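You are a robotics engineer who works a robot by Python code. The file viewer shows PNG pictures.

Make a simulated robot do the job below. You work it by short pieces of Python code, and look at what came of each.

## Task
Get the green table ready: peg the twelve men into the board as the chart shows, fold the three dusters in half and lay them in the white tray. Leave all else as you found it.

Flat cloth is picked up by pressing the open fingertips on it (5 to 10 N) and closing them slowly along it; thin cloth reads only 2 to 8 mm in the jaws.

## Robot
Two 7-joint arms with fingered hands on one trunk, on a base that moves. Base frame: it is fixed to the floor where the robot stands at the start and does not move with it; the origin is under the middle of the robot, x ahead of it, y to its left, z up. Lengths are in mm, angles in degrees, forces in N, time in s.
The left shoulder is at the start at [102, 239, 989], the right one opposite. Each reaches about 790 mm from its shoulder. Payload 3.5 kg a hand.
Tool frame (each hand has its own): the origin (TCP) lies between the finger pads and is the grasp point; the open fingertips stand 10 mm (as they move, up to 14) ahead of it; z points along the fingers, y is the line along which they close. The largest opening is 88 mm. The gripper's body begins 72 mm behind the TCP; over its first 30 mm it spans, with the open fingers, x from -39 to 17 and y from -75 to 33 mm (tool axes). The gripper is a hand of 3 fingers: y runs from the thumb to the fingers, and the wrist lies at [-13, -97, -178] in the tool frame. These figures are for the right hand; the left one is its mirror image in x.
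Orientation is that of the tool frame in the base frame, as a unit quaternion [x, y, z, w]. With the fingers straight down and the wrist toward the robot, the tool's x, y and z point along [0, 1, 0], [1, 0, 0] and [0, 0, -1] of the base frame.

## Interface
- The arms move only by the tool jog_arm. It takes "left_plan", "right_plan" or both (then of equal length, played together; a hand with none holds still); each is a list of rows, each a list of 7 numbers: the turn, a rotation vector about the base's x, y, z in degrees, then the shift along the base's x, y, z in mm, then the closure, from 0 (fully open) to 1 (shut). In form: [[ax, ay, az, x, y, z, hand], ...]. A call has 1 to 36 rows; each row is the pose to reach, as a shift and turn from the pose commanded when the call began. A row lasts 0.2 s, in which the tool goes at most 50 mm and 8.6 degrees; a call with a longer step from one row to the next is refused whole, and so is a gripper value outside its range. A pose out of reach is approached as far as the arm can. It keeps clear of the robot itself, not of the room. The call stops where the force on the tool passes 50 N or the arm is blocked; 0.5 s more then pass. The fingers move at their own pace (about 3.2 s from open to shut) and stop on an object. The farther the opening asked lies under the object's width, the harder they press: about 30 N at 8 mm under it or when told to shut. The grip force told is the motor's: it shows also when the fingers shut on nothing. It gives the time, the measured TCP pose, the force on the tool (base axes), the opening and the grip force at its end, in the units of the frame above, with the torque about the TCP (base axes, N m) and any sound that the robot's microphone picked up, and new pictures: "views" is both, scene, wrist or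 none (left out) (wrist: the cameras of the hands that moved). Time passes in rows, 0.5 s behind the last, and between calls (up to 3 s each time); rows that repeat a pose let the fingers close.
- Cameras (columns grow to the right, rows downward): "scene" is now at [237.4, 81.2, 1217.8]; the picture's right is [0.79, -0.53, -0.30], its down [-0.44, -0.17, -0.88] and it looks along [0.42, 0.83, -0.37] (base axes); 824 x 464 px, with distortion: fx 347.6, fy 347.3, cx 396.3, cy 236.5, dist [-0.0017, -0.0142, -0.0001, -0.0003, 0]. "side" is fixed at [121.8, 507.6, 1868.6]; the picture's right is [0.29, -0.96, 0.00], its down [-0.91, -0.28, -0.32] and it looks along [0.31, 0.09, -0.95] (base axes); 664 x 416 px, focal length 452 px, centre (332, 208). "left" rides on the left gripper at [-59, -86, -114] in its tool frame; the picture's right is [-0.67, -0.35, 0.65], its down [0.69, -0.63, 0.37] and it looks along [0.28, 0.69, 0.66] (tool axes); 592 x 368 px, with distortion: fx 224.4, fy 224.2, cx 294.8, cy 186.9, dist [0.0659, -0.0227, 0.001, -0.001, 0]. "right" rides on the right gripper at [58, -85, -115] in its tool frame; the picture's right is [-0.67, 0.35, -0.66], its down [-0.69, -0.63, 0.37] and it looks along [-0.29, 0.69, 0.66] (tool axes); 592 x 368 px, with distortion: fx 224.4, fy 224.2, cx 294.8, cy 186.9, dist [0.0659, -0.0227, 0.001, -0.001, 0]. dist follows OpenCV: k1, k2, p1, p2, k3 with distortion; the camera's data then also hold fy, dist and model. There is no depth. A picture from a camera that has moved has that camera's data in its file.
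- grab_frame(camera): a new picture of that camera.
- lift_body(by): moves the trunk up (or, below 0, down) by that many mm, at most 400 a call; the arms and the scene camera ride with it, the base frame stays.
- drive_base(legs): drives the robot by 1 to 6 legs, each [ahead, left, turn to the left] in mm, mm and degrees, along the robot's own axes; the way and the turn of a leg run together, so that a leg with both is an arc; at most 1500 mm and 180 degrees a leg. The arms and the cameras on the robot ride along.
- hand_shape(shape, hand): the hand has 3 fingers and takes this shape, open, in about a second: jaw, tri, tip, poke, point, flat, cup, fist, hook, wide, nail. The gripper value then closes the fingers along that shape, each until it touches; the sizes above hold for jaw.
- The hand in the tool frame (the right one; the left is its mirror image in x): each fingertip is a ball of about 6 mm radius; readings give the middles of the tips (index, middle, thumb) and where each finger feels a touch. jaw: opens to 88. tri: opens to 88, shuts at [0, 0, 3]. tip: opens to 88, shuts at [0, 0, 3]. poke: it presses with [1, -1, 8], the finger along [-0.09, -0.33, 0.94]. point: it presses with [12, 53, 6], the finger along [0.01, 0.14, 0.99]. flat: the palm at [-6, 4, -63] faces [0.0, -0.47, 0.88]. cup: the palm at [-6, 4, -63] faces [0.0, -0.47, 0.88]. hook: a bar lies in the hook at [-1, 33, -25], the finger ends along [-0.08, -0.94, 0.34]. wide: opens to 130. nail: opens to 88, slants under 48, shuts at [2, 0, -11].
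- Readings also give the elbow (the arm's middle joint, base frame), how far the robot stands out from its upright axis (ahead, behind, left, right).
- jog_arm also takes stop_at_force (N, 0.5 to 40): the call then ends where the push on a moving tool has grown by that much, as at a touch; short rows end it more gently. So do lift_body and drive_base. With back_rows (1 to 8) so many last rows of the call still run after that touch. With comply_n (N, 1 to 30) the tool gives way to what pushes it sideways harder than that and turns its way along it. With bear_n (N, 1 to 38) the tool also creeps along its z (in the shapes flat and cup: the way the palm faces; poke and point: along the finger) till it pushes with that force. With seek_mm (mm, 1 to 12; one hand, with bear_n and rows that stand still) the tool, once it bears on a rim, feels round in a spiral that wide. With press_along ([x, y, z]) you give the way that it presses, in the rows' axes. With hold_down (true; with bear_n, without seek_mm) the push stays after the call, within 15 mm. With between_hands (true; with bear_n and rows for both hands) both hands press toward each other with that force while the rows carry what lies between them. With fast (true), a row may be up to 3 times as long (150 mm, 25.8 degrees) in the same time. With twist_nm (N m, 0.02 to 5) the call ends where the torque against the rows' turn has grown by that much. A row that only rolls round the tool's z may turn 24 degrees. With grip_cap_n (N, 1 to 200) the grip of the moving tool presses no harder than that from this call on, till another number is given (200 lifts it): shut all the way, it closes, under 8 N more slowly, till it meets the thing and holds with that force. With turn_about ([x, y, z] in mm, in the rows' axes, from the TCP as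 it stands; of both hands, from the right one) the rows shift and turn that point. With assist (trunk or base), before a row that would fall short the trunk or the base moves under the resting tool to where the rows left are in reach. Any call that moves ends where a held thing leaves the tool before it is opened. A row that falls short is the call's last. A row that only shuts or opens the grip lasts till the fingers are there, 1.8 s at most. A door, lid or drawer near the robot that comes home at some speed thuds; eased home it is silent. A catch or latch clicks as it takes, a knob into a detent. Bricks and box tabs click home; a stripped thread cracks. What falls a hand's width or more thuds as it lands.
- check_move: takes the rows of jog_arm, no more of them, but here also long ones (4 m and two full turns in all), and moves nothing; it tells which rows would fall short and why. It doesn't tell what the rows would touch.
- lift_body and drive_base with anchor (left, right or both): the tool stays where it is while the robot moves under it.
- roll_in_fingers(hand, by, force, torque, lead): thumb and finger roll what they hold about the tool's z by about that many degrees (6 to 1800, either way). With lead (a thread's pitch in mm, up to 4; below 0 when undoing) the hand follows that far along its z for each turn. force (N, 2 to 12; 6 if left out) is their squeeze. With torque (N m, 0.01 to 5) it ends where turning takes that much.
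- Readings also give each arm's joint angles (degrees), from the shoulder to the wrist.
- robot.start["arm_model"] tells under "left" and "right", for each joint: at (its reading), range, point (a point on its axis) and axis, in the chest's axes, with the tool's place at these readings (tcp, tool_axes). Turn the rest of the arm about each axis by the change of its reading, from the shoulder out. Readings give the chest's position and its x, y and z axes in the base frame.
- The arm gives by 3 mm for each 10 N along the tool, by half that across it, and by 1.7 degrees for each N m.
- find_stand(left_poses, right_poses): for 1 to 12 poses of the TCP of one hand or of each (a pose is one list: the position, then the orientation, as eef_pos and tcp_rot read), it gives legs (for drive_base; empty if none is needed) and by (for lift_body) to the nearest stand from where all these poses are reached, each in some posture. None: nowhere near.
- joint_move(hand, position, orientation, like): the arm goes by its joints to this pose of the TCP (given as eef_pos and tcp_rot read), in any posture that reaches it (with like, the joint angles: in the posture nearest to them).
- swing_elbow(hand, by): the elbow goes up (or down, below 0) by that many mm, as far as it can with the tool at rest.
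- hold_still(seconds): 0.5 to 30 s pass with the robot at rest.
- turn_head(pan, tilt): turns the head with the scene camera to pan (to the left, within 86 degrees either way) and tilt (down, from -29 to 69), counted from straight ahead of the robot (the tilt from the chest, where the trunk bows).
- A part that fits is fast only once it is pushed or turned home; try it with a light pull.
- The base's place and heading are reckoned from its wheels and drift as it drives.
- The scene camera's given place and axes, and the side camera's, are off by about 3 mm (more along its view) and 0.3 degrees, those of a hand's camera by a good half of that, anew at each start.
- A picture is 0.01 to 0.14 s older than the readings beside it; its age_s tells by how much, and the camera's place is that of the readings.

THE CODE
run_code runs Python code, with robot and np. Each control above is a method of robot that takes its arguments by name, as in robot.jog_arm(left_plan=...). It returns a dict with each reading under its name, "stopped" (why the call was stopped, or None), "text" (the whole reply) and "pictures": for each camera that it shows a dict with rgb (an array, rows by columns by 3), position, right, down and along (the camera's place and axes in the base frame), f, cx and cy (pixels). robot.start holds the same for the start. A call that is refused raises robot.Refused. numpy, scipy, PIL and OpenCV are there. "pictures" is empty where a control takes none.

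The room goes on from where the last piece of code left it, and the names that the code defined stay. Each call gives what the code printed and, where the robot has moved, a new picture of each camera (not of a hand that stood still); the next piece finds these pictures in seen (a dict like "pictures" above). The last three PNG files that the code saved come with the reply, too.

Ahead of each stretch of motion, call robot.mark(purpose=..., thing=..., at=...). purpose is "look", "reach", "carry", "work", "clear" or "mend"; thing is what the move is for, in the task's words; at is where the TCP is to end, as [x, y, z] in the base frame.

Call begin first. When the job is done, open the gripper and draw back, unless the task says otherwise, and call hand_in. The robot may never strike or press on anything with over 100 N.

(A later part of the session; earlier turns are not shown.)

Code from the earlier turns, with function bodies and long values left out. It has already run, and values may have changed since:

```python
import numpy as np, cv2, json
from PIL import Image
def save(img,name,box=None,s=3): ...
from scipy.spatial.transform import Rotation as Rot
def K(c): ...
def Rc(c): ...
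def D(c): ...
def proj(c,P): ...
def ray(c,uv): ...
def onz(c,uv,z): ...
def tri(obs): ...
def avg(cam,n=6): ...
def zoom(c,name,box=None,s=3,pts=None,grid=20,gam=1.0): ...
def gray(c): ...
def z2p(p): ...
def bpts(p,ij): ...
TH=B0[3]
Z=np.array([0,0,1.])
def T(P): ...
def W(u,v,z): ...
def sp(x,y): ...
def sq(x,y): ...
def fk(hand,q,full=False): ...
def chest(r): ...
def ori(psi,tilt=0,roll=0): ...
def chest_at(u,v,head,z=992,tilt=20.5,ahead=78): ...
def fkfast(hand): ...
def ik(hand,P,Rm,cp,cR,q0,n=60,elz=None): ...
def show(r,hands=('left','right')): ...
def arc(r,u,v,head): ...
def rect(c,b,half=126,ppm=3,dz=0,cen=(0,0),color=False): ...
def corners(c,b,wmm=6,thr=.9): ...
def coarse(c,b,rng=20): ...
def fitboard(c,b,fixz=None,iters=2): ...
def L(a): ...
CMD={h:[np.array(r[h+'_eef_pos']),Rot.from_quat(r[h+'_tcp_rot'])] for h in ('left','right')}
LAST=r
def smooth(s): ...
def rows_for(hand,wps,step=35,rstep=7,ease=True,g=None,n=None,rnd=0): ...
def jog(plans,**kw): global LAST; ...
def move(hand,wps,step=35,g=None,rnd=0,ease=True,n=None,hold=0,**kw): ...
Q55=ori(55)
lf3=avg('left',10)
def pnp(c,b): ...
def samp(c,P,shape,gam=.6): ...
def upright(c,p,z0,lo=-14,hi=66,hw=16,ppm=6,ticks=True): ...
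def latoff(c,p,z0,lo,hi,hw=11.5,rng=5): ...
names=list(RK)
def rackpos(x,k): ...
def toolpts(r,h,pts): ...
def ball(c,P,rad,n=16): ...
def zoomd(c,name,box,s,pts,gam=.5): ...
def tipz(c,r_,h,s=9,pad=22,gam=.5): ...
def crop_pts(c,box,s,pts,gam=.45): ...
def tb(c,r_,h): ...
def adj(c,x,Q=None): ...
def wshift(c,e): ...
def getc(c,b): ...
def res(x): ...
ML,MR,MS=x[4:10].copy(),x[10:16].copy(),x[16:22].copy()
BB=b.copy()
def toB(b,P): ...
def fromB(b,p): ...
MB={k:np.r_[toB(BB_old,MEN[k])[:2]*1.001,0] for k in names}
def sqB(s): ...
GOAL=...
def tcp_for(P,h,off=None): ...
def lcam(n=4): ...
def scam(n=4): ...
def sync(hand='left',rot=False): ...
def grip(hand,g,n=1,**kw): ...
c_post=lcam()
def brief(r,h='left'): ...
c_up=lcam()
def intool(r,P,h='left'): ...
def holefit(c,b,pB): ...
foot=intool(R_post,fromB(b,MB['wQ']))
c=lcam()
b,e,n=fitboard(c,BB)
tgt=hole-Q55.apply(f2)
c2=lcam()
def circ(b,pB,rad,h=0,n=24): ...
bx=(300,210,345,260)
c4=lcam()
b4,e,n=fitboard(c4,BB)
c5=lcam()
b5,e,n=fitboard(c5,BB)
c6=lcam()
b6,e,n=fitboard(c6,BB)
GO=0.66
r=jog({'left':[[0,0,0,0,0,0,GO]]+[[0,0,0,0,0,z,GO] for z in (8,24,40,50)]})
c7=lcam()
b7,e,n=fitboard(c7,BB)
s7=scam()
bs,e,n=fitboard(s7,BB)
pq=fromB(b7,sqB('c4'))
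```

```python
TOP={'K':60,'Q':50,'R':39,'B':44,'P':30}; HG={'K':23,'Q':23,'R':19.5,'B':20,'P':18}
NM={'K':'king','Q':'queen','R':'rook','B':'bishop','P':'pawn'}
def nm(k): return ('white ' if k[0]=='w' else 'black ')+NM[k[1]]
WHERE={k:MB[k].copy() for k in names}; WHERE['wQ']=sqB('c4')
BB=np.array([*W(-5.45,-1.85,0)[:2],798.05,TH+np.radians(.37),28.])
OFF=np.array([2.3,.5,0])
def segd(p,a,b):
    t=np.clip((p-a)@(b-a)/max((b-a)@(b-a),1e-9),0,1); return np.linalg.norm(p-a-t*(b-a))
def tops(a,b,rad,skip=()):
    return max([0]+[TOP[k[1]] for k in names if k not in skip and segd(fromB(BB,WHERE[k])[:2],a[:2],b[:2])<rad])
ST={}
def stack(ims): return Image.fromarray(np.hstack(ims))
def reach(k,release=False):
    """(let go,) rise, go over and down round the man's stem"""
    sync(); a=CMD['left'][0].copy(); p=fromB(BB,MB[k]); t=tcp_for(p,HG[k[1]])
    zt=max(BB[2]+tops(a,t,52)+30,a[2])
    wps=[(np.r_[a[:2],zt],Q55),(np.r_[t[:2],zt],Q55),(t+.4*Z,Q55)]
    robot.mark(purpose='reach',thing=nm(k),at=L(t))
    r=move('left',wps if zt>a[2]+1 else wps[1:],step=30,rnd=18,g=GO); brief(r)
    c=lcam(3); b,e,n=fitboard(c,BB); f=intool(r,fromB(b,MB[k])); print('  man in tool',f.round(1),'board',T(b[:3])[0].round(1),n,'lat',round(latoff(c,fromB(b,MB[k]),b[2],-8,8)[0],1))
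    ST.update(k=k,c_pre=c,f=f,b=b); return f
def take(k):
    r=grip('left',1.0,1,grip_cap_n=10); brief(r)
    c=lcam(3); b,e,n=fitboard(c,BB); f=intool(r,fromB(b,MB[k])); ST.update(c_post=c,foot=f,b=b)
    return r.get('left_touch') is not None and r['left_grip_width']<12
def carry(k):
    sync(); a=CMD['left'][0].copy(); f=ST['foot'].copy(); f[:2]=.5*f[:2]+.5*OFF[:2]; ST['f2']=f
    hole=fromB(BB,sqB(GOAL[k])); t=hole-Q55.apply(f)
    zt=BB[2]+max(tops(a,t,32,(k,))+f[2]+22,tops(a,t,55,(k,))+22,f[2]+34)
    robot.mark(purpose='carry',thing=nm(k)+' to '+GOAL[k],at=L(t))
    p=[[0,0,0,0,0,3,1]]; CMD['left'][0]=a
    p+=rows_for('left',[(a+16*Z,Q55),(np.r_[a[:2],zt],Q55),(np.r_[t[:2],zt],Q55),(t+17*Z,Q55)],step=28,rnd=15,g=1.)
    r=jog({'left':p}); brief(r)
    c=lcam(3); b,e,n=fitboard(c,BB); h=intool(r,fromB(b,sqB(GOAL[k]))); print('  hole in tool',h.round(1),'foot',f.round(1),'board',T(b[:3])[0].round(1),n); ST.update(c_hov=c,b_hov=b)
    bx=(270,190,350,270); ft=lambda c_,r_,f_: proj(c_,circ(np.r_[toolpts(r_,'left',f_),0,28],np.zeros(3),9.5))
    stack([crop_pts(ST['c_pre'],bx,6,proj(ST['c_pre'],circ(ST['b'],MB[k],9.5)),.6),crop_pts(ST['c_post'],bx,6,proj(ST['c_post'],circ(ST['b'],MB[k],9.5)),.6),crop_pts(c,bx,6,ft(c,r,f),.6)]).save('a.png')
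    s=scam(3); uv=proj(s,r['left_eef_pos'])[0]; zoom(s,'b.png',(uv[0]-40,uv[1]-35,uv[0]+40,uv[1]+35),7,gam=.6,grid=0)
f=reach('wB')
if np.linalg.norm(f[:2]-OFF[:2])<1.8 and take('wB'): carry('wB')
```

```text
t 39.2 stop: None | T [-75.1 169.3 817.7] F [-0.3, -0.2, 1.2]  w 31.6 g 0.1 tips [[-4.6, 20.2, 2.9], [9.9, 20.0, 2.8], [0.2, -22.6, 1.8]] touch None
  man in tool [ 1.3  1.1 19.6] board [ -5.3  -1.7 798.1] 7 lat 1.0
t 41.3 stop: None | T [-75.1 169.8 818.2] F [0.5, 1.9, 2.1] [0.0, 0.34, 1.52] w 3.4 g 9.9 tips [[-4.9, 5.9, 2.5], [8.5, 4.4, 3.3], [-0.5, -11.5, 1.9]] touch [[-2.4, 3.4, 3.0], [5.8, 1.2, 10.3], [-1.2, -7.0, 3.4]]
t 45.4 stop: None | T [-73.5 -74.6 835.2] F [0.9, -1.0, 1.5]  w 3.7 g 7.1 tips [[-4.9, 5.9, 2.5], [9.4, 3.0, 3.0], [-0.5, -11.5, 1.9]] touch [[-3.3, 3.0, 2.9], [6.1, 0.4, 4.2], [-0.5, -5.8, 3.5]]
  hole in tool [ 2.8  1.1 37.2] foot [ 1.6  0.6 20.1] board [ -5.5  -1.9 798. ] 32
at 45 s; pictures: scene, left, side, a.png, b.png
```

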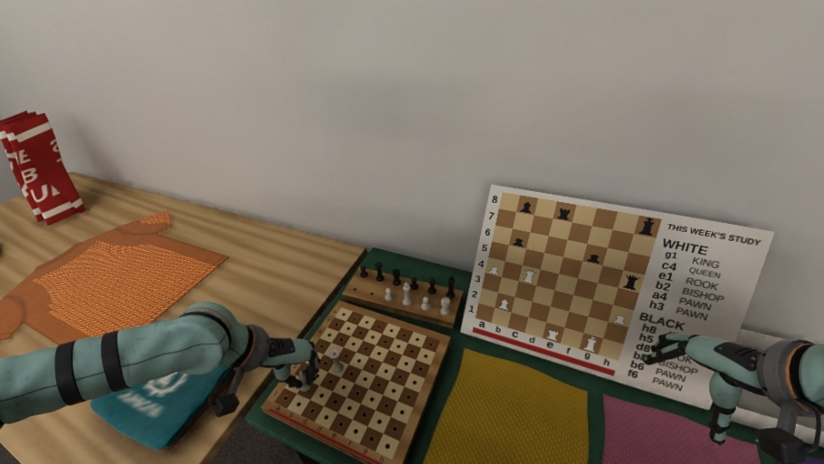

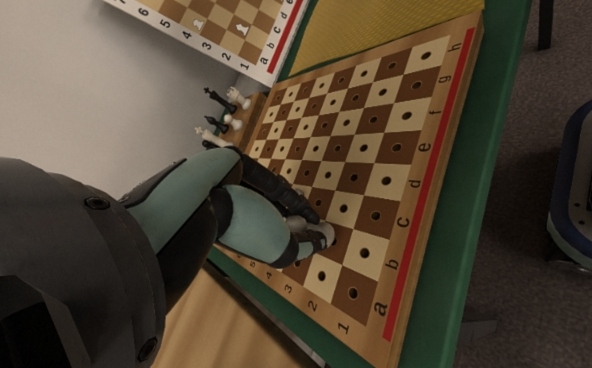

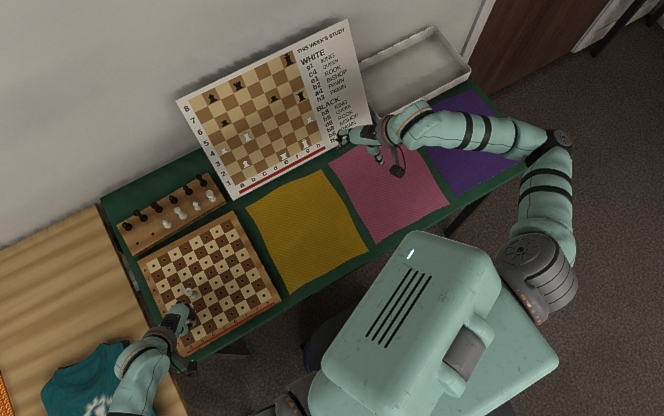

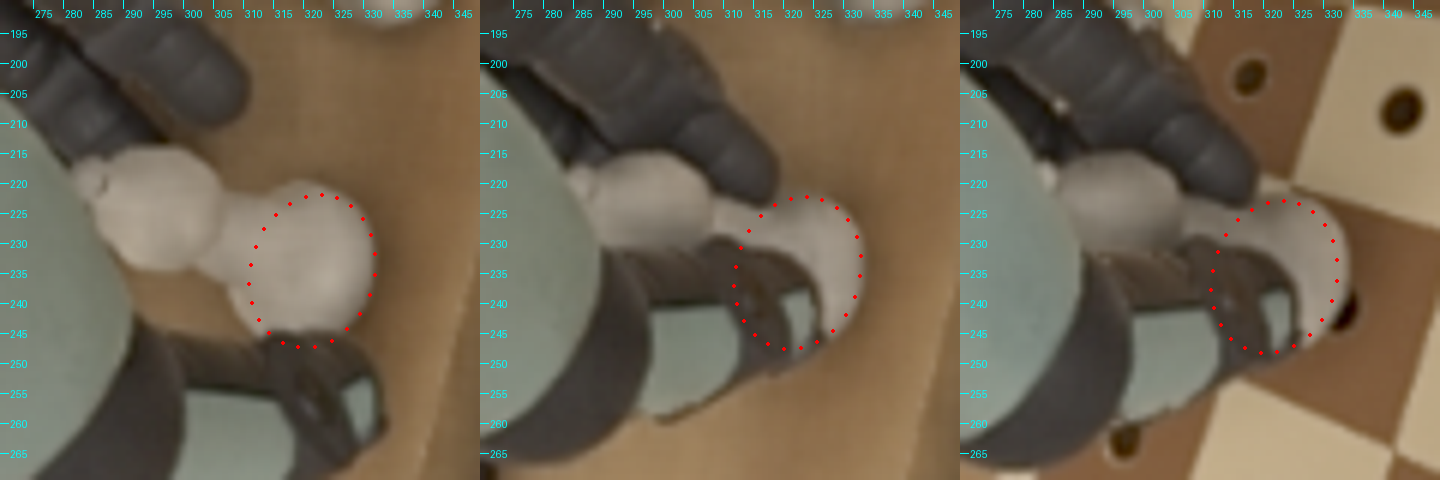

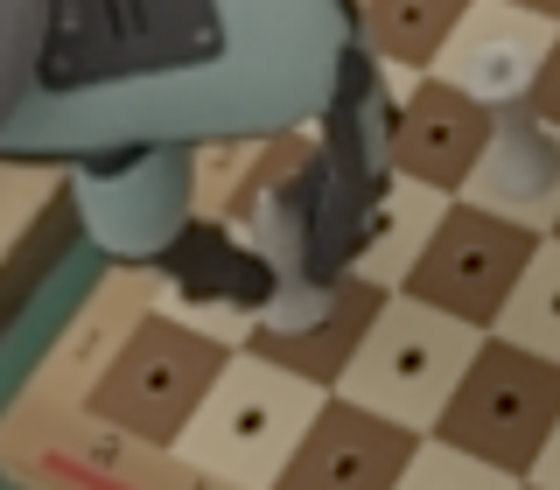

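```python
def footfit(c,r_,f,dbg=False):
    """centre of the foot's rim in the tool frame, on the plane z=f[2]"""
    cam=intool(r_,c['position']); f=np.array(f,float); a0=np.arctan2(cam[1]-f[1],cam[0]-f[0])
    ang=a0+np.radians(np.arange(-80,46,6)); rad=np.arange(6.5,12.6,.1)
    A,Rr=np.meshgrid(ang,rad,indexing='ij'); P=toolpts(r_,'left',np.c_[f[0]+(Rr*np.cos(A)).ravel(),f[1]+(Rr*np.sin(A)).ravel(),np.full(A.size,f[2])])
    uv=proj(c,P).astype(np.float32); im=cv2.remap(c['rgb'].astype(np.float32),uv[:,0].reshape(A.shape),uv[:,1].reshape(A.shape),cv2.INTER_CUBIC)
    im=np.maximum(im,0); l=np.log(im+12); ft=np.dstack([(l[...,0]-l[...,2])*2.5,l.mean(2)])
    g=np.linalg.norm(np.gradient(cv2.GaussianBlur(ft,(9,1),2),axis=1),axis=2)
    best=None
    xs=np.arange(-2.5,2.51,.1)
    for dx in xs:
        for dy in xs:
            rr=9.4+dx*np.cos(ang)+dy*np.sin(ang); ix=np.clip(((rr-6.5)/.1+.5).astype(int),0,len(rad)-1)
            s=np.sqrt(g[np.arange(len(ang)),ix]).mean()
            if best is None or s>best[0]: best=(s,dx,dy)
    return f+[best[1],best[2],0],uv.reshape(*A.shape,2)[:,29]
R_h=LAST
fa,arc_=footfit(ST['c_hov'],R_h,ST['f2']); print(fa,arc_[[0,-1]])
def fake(c):
    # tool pose that goes with a hand picture
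    Q=Rot.from_matrix(Rc(c).T@Rc(ST['c_hov'])@Rot.from_quat(R_h['left_tcp_rot']).as_matrix())
    return {'left_eef_pos':c['position']-Q.apply(intool(R_h,ST['c_hov']['position'])),'left_tcp_rot':Q.as_quat()}
for nm_,c_,f_ in [('B post',ST['c_post'],ST['foot']),('Q post',c_post,foot),('Q up',c_up,foot),('Q hov',c,foot),('Q in',c2,foot),('Q in',c5,foot)]:
    print(nm_,np.round(f_,1),footfit(c_,fake(c_),f_)[0].round(1))
```

```text
[-0.207 -0.492 20.101] [[327.362 224.276]
 [326.253 246.414]]
B post [ 0.9  0.7 20.1] [ 0.2  0.  20.1]
Q post [ 1.6  1.  22.6] [ 1.9  0.9 22.6]
Q up [ 1.6  1.  22.6] [ 1.7  0.8 22.6]
Q hov [ 1.6  1.  22.6] [ 2.7 -0.2 22.6]
Q in [ 1.6  1.  22.6] [ 4.   2.  22.6]
Q in [ 1.6  1.  22.6] [ 3.9  2.3 22.6]
at 45 s; pictures: none, as the robot has not moved
```

```python
def insert(k,f):
    sync(); hole=fromB(ST['b_hov'],sqB(GOAL[k])); t=hole-Q55.apply(f); a=CMD['left'][0]
    p=[L(np.r_[0,0,0,t[:2]-a[:2],t[2]+z-a[2],1]) for z in (14,11,8,5,2.5,0,-1.5,-2.5)]
    r=jog({'left':p},stop_at_force=5); brief(r)
    c=lcam(3); b,e,n=fitboard(c,BB); h=intool(r,fromB(b,sqB(GOAL[k]))); print('  hole in tool',h.round(1),'foot',np.round(f,1),'board',T(b[:3])[0].round(1),n)
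    ST.update(c_in=c,b_in=b); gap=h[2]-f[2]
    ST['im_in']=crop_pts(c,(270,190,350,270),6,proj(c,circ(b,sqB(GOAL[k]),9.5)),.6)
    return gap
gap=insert('wB',np.array([0,-.3,20.1])); print(gap); Image.fromarray(ST['im_in']).save('a.png')
```

```text
t 47.7 stop: stopped in row 8 (left hand): the force on the tool changed by as much as was asked; the commanded pose now lies on the row's line, as far along as the tool got | T [-74.9 -72.2 818.3] F [0.2, 0.8, 3.3]  w 3.4 g 9.6 tips [[-6.2, 4.5, 2.0], [9.4, 3.0, 3.0], [-1.1, -9.8, 2.2]] touch [[-4.2, 3.1, 3.0], [5.5, 1.1, 7.2], [-0.8, -6.2, 3.1]]
  hole in tool [ 0.2  0.  20.4] foot [ 0.  -0.3 20.1] board [ -5.5  -1.7 797.9] 32
0.3403150447438321
at 48 s; pictures: scene, left, side, a.png
```

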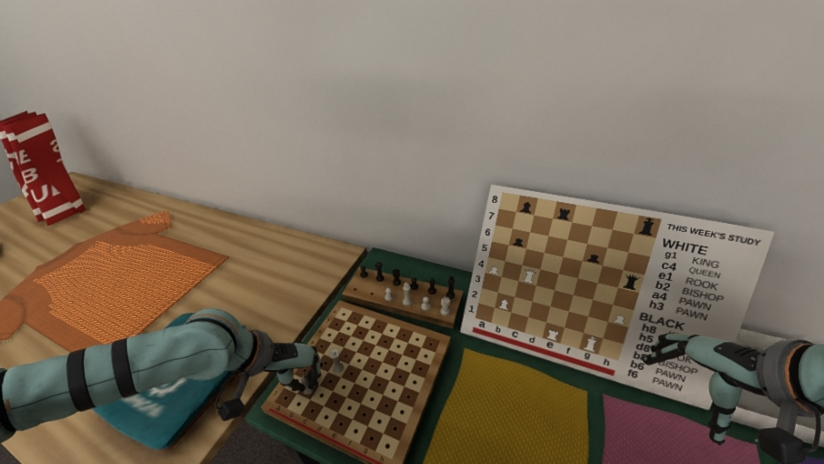

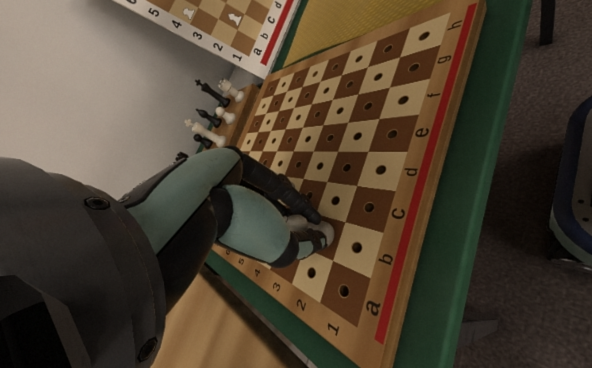

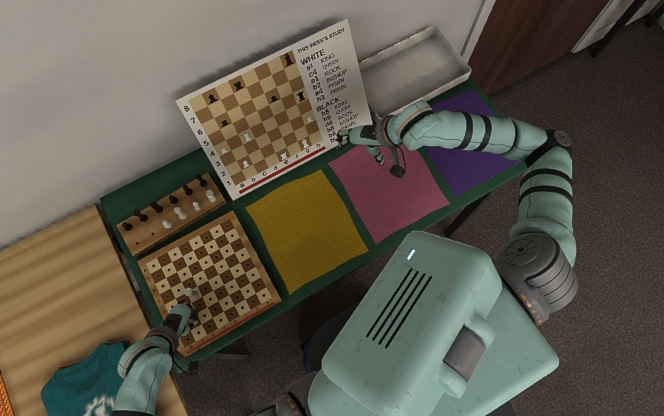

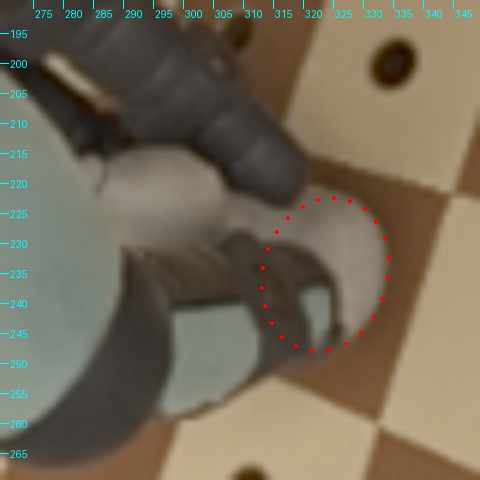

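```python
HG['P']=19
def release(k):
    robot.mark(purpose='clear',thing=nm(k),at=L(LAST['left_eef_pos']))
    r=jog({'left':[[0,0,0,0,0,0,GO]]}); WHERE[k]=sqB(GOAL[k]); 
    if r['left_grip_width']<26: print('width',r['left_grip_width'])
def fetch(k):
    f=reach(k)
    if np.linalg.norm(f[:2]-OFF[:2])>2.0: print('OFF CENTRE'); return
    if not take(k): print('NO GRIP'); return
    fp=footfit(ST['c_post'],LAST,ST['foot'])[0]
    carry(k)
    fh=footfit(ST['c_hov'],LAST,ST['f2'])[0]; ST.update(fp=fp,fh=fh); print('  foot: rack geometry',ST['foot'].round(1),'rim in rack',fp.round(1),'rim now',fh.round(1))
release('wB'); fetch('wP1')
```

```text
t 52.8 stop: None | T [-31.8 171.1 817.3] F [-0.6, -0.8, 0.4]  w 29.2 g 0.1 tips [[-4.5, 20.8, 2.9], [9.3, 20.7, 4.1], [-1.4, -20.4, 2.8]] touch None
  man in tool [ 2.9  0.7 19.1] board [ -5.4  -1.8 798.2] 5 lat 2.6
t 54.7 stop: None | T [-31.9 171.3 819. ] F [2.0, 0.5, 4.0] [0.22, -0.17, 1.44] w 1.0 g 10.7 tips [[-4.7, 3.6, 3.4], [9.5, 7.1, 4.5], [-1.4, -7.5, 1.7]] touch [[-2.7, 2.2, 3.4], [6.5, 5.6, 8.3], [1.1, -4.1, 2.7]]
t 58.2 stop: None | T [-101.9  -19.   834.3] F [0.9, 1.2, 0.8]  w 0.0 g 7.1 tips [[-4.3, 3.3, 2.8], [12.5, 5.1, 4.1], [-0.3, -7.2, 2.9]] touch [[-1.9, 0.9, 2.8], [9.2, 4.4, 3.9], [1.7, -3.4, 3.1]]
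  hole in tool [ 3.   1.1 36.4] foot [ 2.4  0.6 20.9] board [ -5.6  -1.7 797.9] 39
  foot: rack geometry [ 2.6  0.6 20.9] rim in rack [ 2.9  1.6 20.9] rim now [ 4.2  0.6 20.9]
at 58 s; pictures: scene, left, side, a.png, b.png
```

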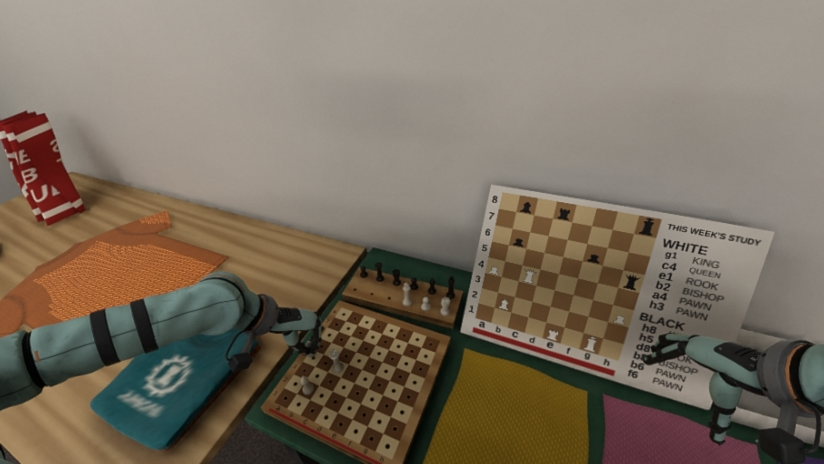

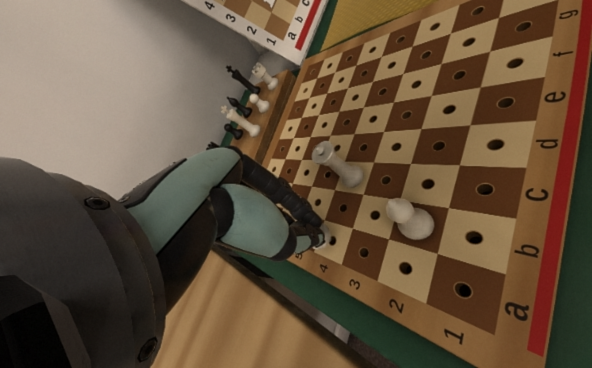

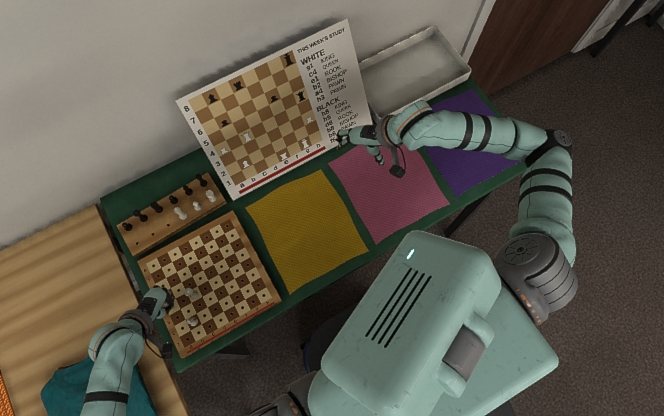

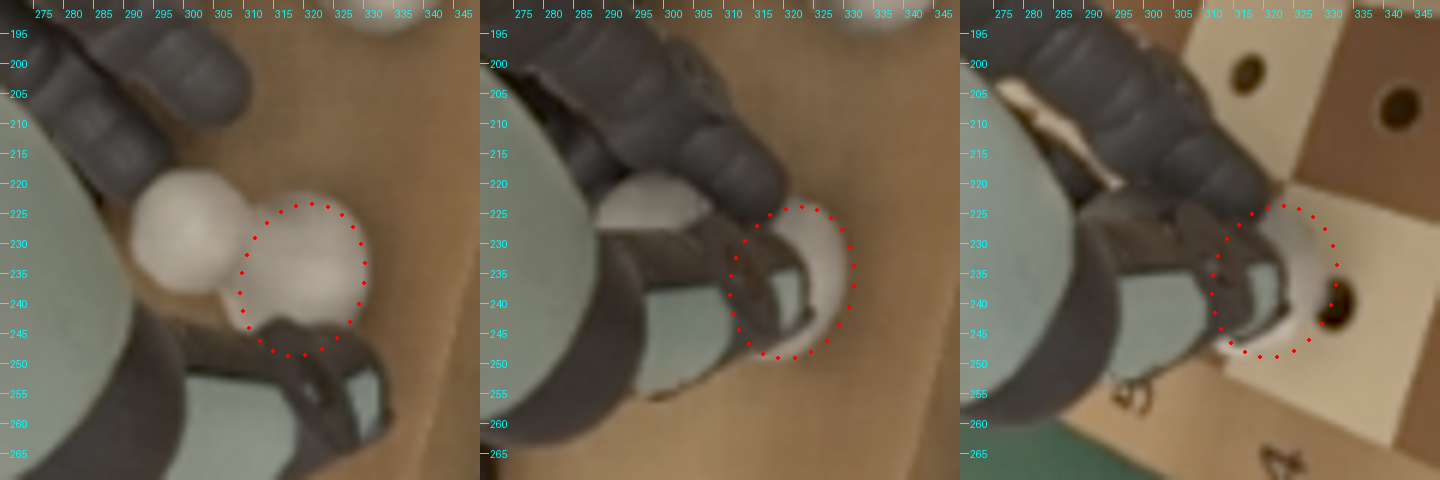

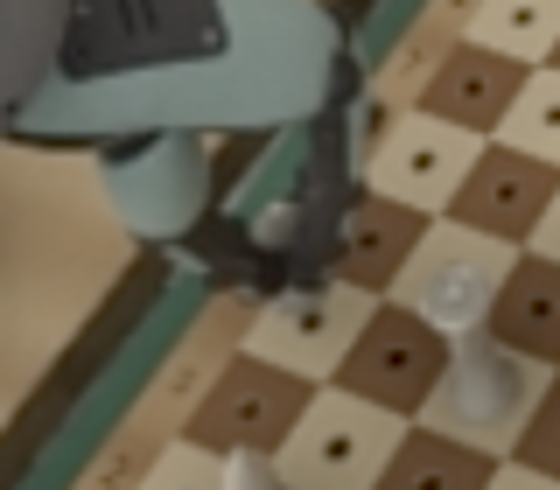

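```python
c=lcam(12); s=scam(12); r=LAST
bs,e,n=fitboard(s,BB); bl,e,n=fitboard(c,BB)
s=dict(s); s['position']=s['position']+(bl[:3]-bs[:3]); print(bl[:3]-bs[:3])
def model(c_,r_,f,top=None):
    t=np.linspace(0,2*np.pi,24,endpoint=False); o=[proj(c_,toolpts(r_,'left',np.c_[f[0]+9.5*np.cos(t),f[1]+9.5*np.sin(t),f[2]+0*t]))]
    if top is not None: o.append(ball(c_,toolpts(r_,'left',top),6.3))
    return np.vstack(o)
f=np.array([3.6,1.6,19.5]); top=f+[0,0,-23]
uv=proj(s,r['left_eef_pos'])[0].astype(int)
stack([crop_pts(ST['c_post'],(282,205,337,260),11,model(ST['c_post'],fake(ST['c_post']),ST['fp'],ST['fp']+[0,0,-23]),.6),crop_pts(c,(282,205,337,260),11,model(c,r,f,top),.6)]).save('a.png')
Image.fromarray(crop_pts(s,(uv[0]-18,uv[1]-14,uv[0]+18,uv[1]+22),20,model(s,r,f,top),.6)).save('b.png')
```

```text
[ 0.633 -0.044  0.115]
at 58 s; pictures: a.png, b.png
```

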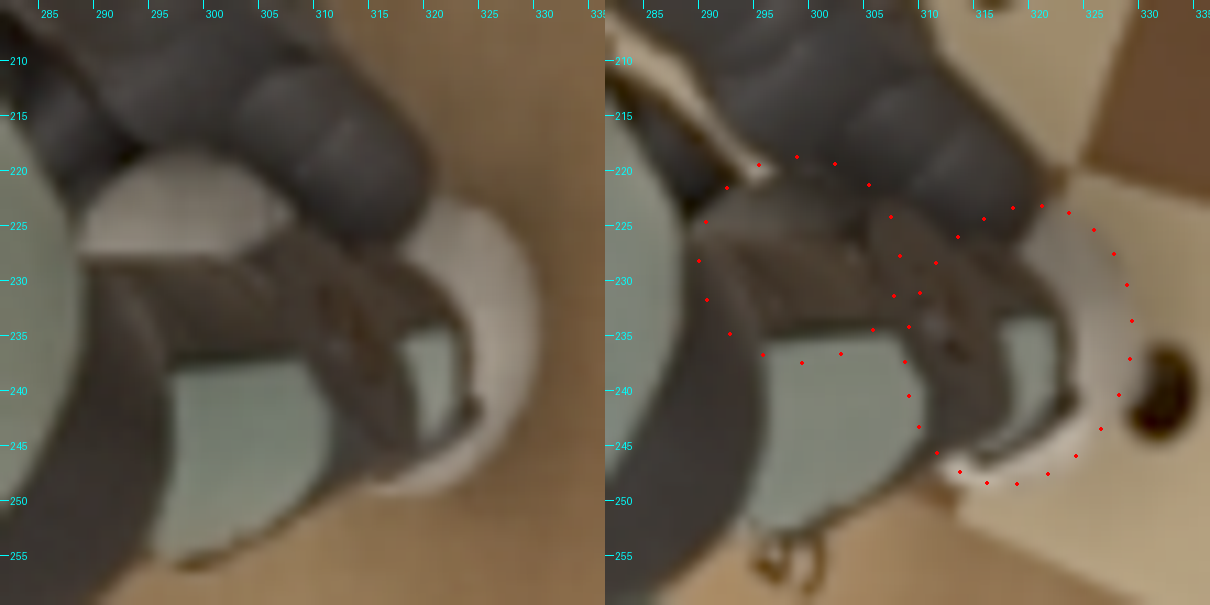

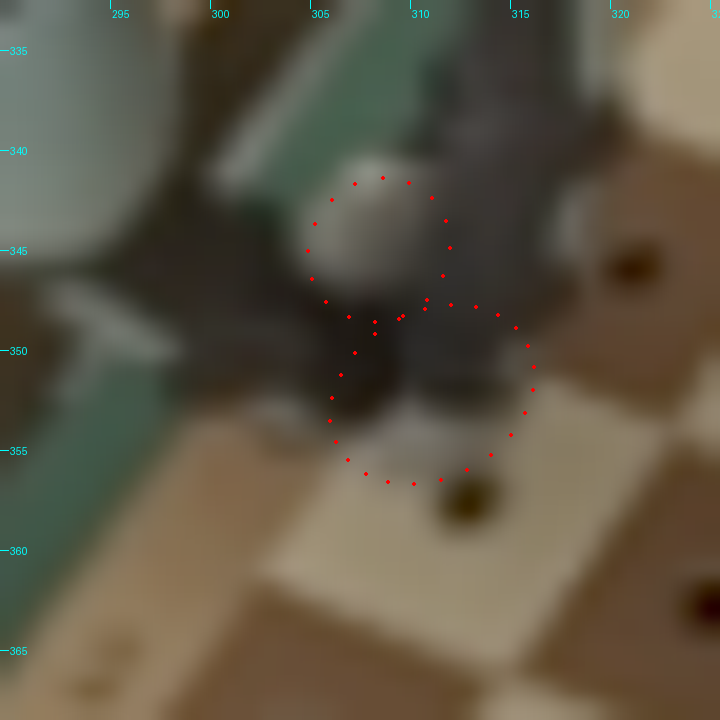

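```python
gap=insert('wP1',np.array([3.3,1.5,19.7])); print(gap); Image.fromarray(ST['im_in']).save('a.png')
```

```text
t 59.7 stop: stopped in row 5 (left hand): the force on the tool changed by as much as was asked; the commanded pose now lies on the row's line, as far along as the tool got | T [-102.1  -18.   828.1] F [-1.0, -0.3, 0.3]  w 0.0 g 9.6 tips [[-5.4, 2.3, 2.8], [10.6, 6.0, 4.8], [-1.6, -5.6, 1.8]] touch [[-1.8, -0.7, 3.2], [8.1, 2.8, 4.1], [-0.2, -3.3, 2.8]]
  hole in tool [ 2.1  0.2 30.3] foot [ 3.3  1.5 19.7] board [ -5.6  -1.9 797.8] 38
10.598986642114436
at 60 s; pictures: scene, left, side, a.png
```

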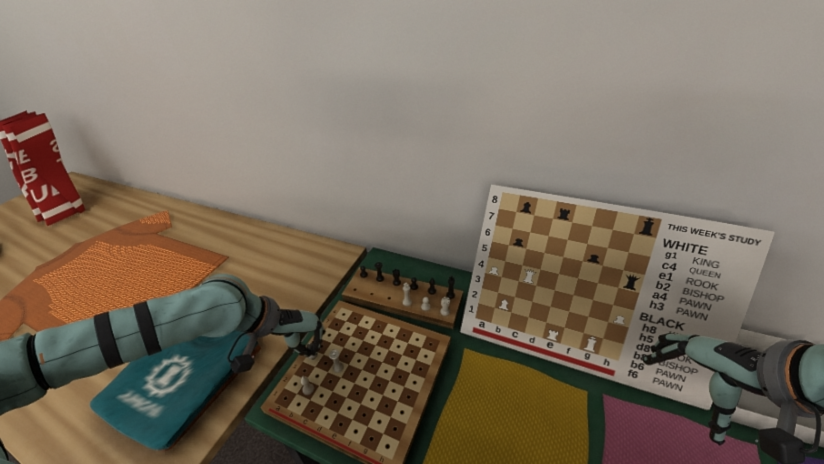

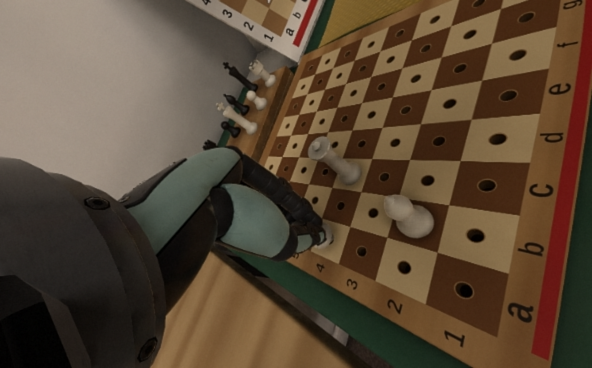

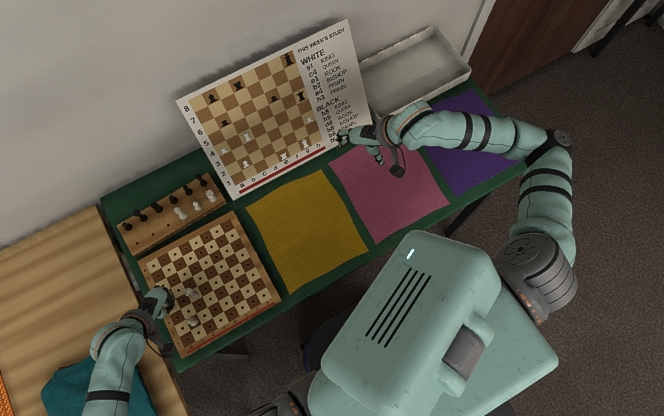

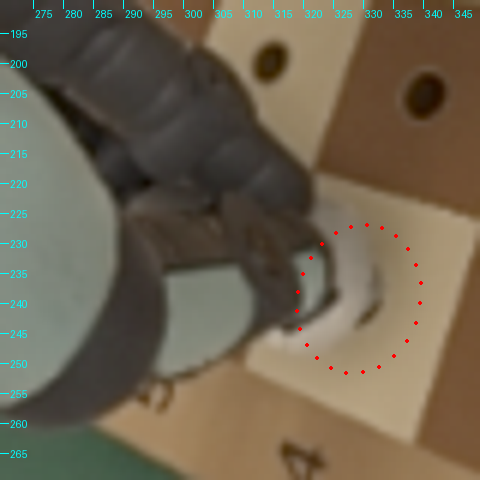

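```python
c=lcam(12); s=scam(12); r=LAST
bs,e,n=fitboard(s,BB); bl,e,n=fitboard(c,BB)
s=dict(s); s['position']=s['position']+(bl[:3]-bs[:3])
uv=proj(s,r['left_eef_pos'])[0].astype(int)
hl=proj(c,circ(bl,sqB('a4'),3.5,n=12))
stack([crop_pts(c,(282,205,342,260),11,[],.6),crop_pts(c,(282,205,342,260),11,np.vstack([hl,model(c,r,f,top)]),.6)]).save('a.png')
Image.fromarray(crop_pts(s,(uv[0]-18,uv[1]-14,uv[0]+18,uv[1]+22),20,np.vstack([proj(s,circ(bl,sqB('a4'),3.5,n=12)),model(s,r,f,top)]),.6)).save('b.png')
print(r['text'][:700])
```

```text
time: 59.7
left_eef_pos: [122.4, 899.4, 828.1]
left_tcp_rot: [0.628, 0.778, 0.001, 0.002]
left_contact_force: [-1.0, -0.3, 0.3]
left_moment: [0.2, -0.1, -0.07]
left_grip_width: 0.0
left_grasp_force: 9.6
left_shape: jaw
left_fingertips: [[-5.4, 2.3, 2.8], [10.6, 6.0, 4.8], [-1.6, -5.6, 1.8]]
left_touch: [[-1.8, -0.7, 3.2], [8.1, 2.8, 4.1], [-0.2, -3.3, 2.8]]
left_joint angles: [-1.7, 77.7, -11.6, 114.4, 89.8, -46.5, -0.3]
left_elbow: [-226.0, 768.0, 1083.0]
right_eef_pos: [552.4, 580.6, 959.9]
right_tcp_rot: [0.067, 0.998, -0.001, 0.0]
right_contact_force: [-1.7, 0.9, -1.0]
right_moment: [-0.03, -0.09, -0.15]
right_grip_width: 88.1
right_grasp_force: 0.0
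right_shape: jaw
right_fingertips: [[4
at 60 s; pictures: a.png, b.png
```

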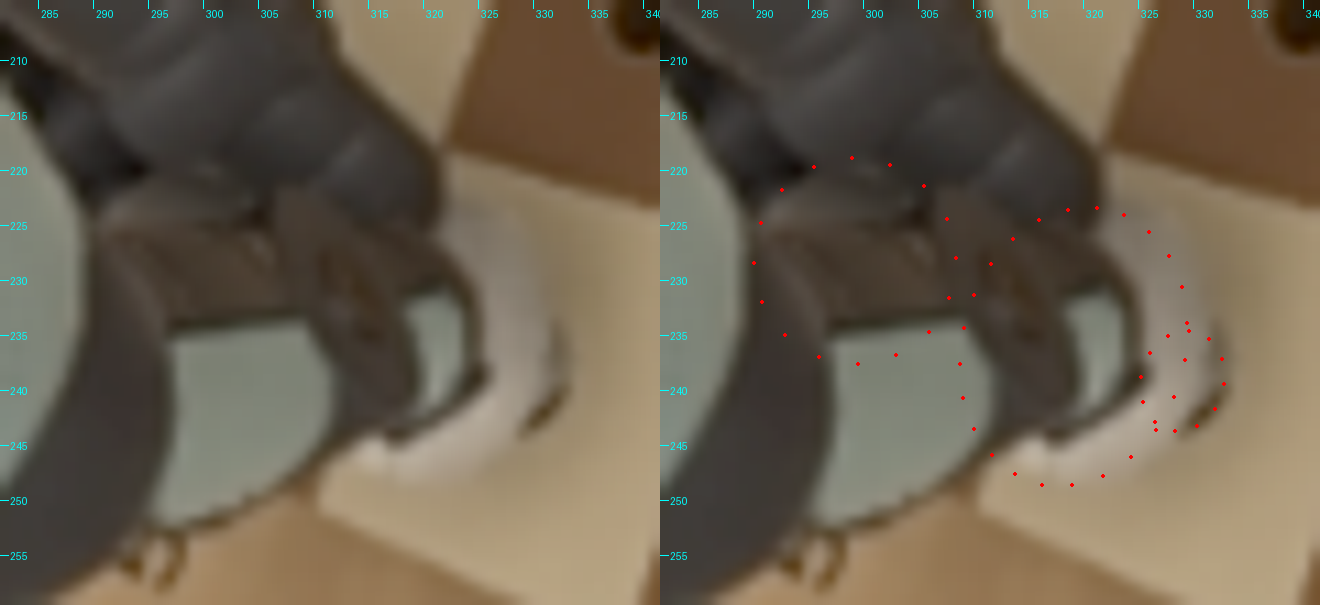

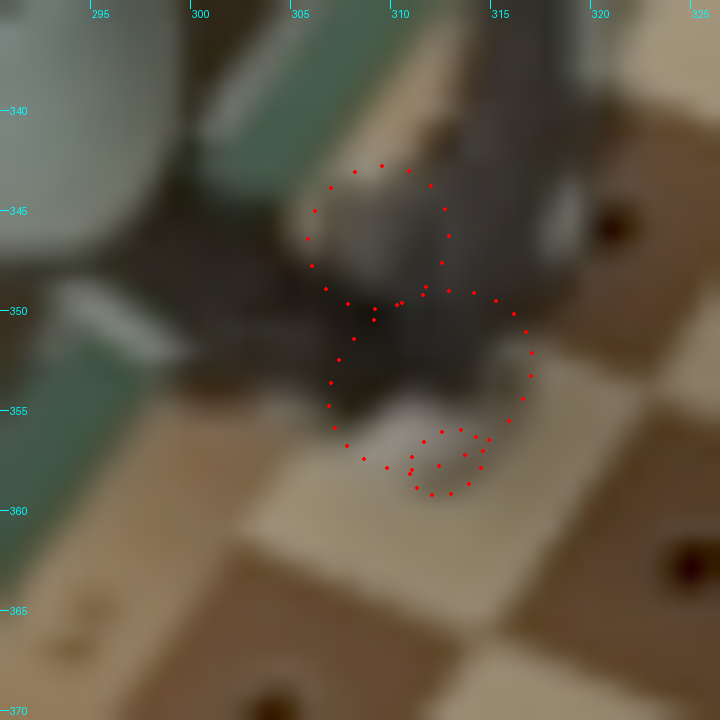

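```python
d=Q55.apply([.9,-.8,0])
p=[L(np.r_[0,0,0,d[:2],z,1]) for z in (0,-2,-4,-6.5,-9,-11,-12.5)]
r=jog({'left':p},stop_at_force=6); brief(r)
c=lcam(6); bl,e,n=fitboard(c,BB); print(intool(r,fromB(bl,sqB('a4'))))
stack([crop_pts(c,(282,205,342,260),11,[],.6),crop_pts(c,(282,205,342,260),11,np.vstack([proj(c,circ(bl,sqB('a4'),3.5,n=12)),proj(c,circ(bl,sqB('a4'),9.5))]),.6)]).save('a.png')
```

```text
t 61.0 stop: stopped in row 4 (left hand): the force on the tool changed by as much as was asked; the commanded pose now lies on the row's line, as far along as the tool got | T [-103.9  -18.2  825.8] F [2.1, 0.0, 0.6]  w 0.0 g 10.2 tips [[-5.0, 3.0, 2.3], [10.5, 7.3, 4.7], [-1.6, -5.6, 1.8]] touch [None, [8.3, 3.9, 6.8], [-0.5, -1.7, 1.9]]
[ 0.767  1.661 27.837]
at 61 s; pictures: scene, side, a.png
```

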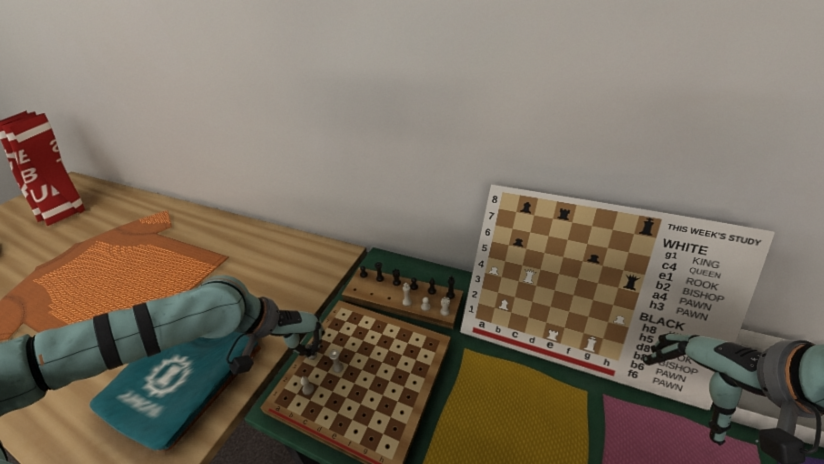

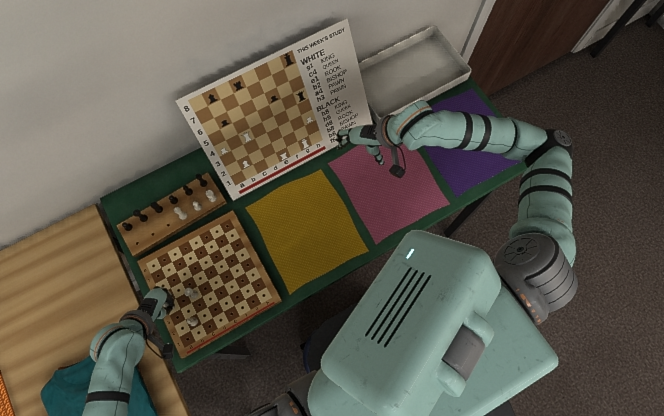

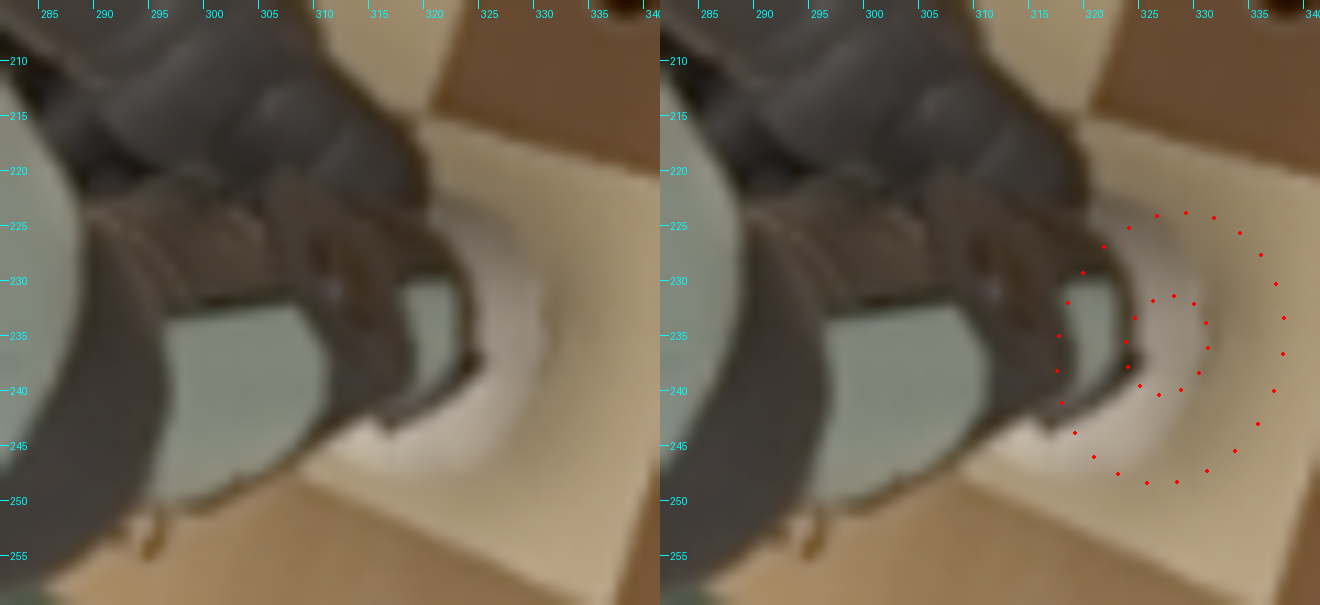

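```python
s=scam(16); c=lcam(12); bs,e,n=fitboard(s,BB); s=dict(s); s['position']=s['position']+(bl[:3]-bs[:3])
ph=fromB(bl,sqB('a4'))
def vert(c_,ph,h): return np.vstack([ball(c_,ph+(23+h)*Z,6.3),proj(c_,circ(bl,sqB('a4'),9.5,h))])
uv=proj(s,r['left_eef_pos'])[0].astype(int); bx_=(uv[0]-18,uv[1]-14,uv[0]+18,uv[1]+22)
stack([crop_pts(s,bx_,18,[],.45),crop_pts(s,bx_,18,vert(s,ph,8),.45)]).save('b.png')
stack([crop_pts(c,(278,200,342,260),10,[],.4),crop_pts(c,(278,200,342,260),10,vert(c,ph,8),.4)]).save('a.png')
sd=avg('side',16); uv=proj(sd,r['left_eef_pos'])[0].astype(int); zoom(sd,'c.png',(uv[0]-25,uv[1]-25,uv[0]+25,uv[1]+25),12,gam=.5,grid=0)
print(intool(r,s['position']))
```

```text
[-417.455  -20.407 -553.402]
at 61 s; pictures: b.png, a.png, c.png
```

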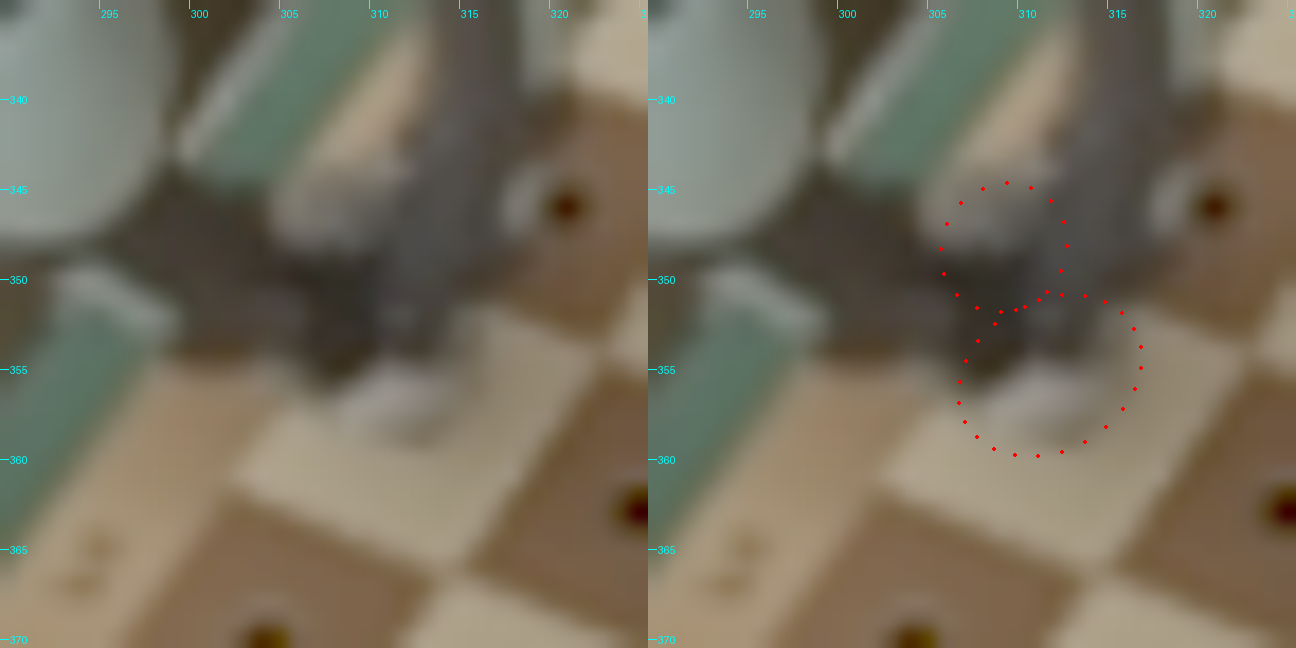

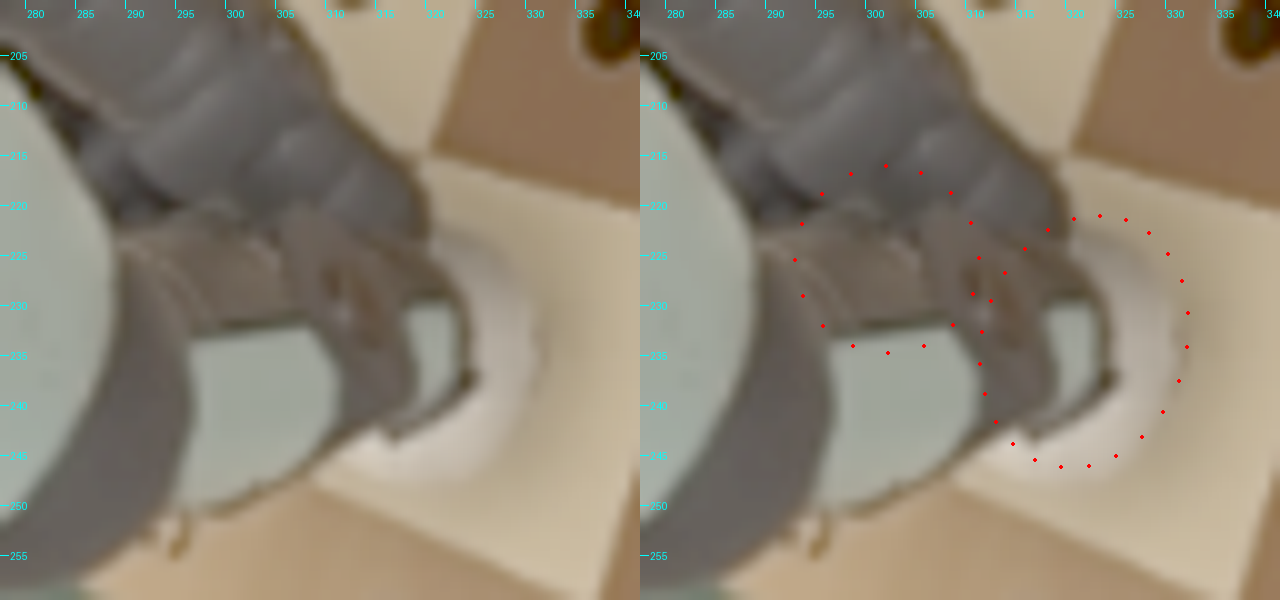

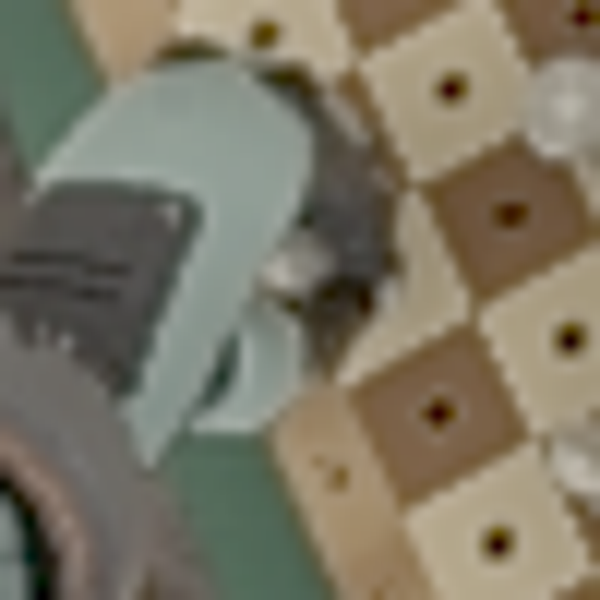

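```python
robot.mark(purpose='mend',thing='stand the white pawn upright in a4',at=L(fromB(bl,sqB('a4'))-Q55.apply([3.3,1,19.7])))
d=Q55.apply([-2.4,.6,0])
p=[L(np.r_[0,0,0,d[:2]*s_,z,1]) for s_,z in ((.6,0),(1,0),(1,-1.5),(1,-3.5),(1,-6),(1,-8),(1,-10))]
r=jog({'left':p},stop_at_force=6); brief(r)
c=lcam(6); bl,e,n=fitboard(c,BB); print(intool(r,fromB(bl,sqB('a4'))))
stack([crop_pts(c,(282,205,342,260),11,[],.6),crop_pts(c,(282,205,342,260),11,np.vstack([proj(c,circ(bl,sqB('a4'),3.5,n=12)),proj(c,circ(bl,sqB('a4'),9.5))]),.6)]).save('a.png')
```

```text
t 62.6 stop: stopped in row 5 (left hand): the force on the tool changed by as much as was asked; the commanded pose now lies on the row's line, as far along as the tool got | T [-101.6  -18.6  824.6] F [1.3, 2.5, 0.1]  w 0.0 g 10.1 tips [[-4.1, 3.3, 3.0], [10.5, 7.3, 4.7], [-1.6, -5.6, 1.8]] touch [[-2.2, 2.5, 1.7], [7.0, 5.0, 6.7], [-0.5, -2.5, 2.7]]
[ 2.626  0.634 26.678]
at 63 s; pictures: scene, side, a.png
```

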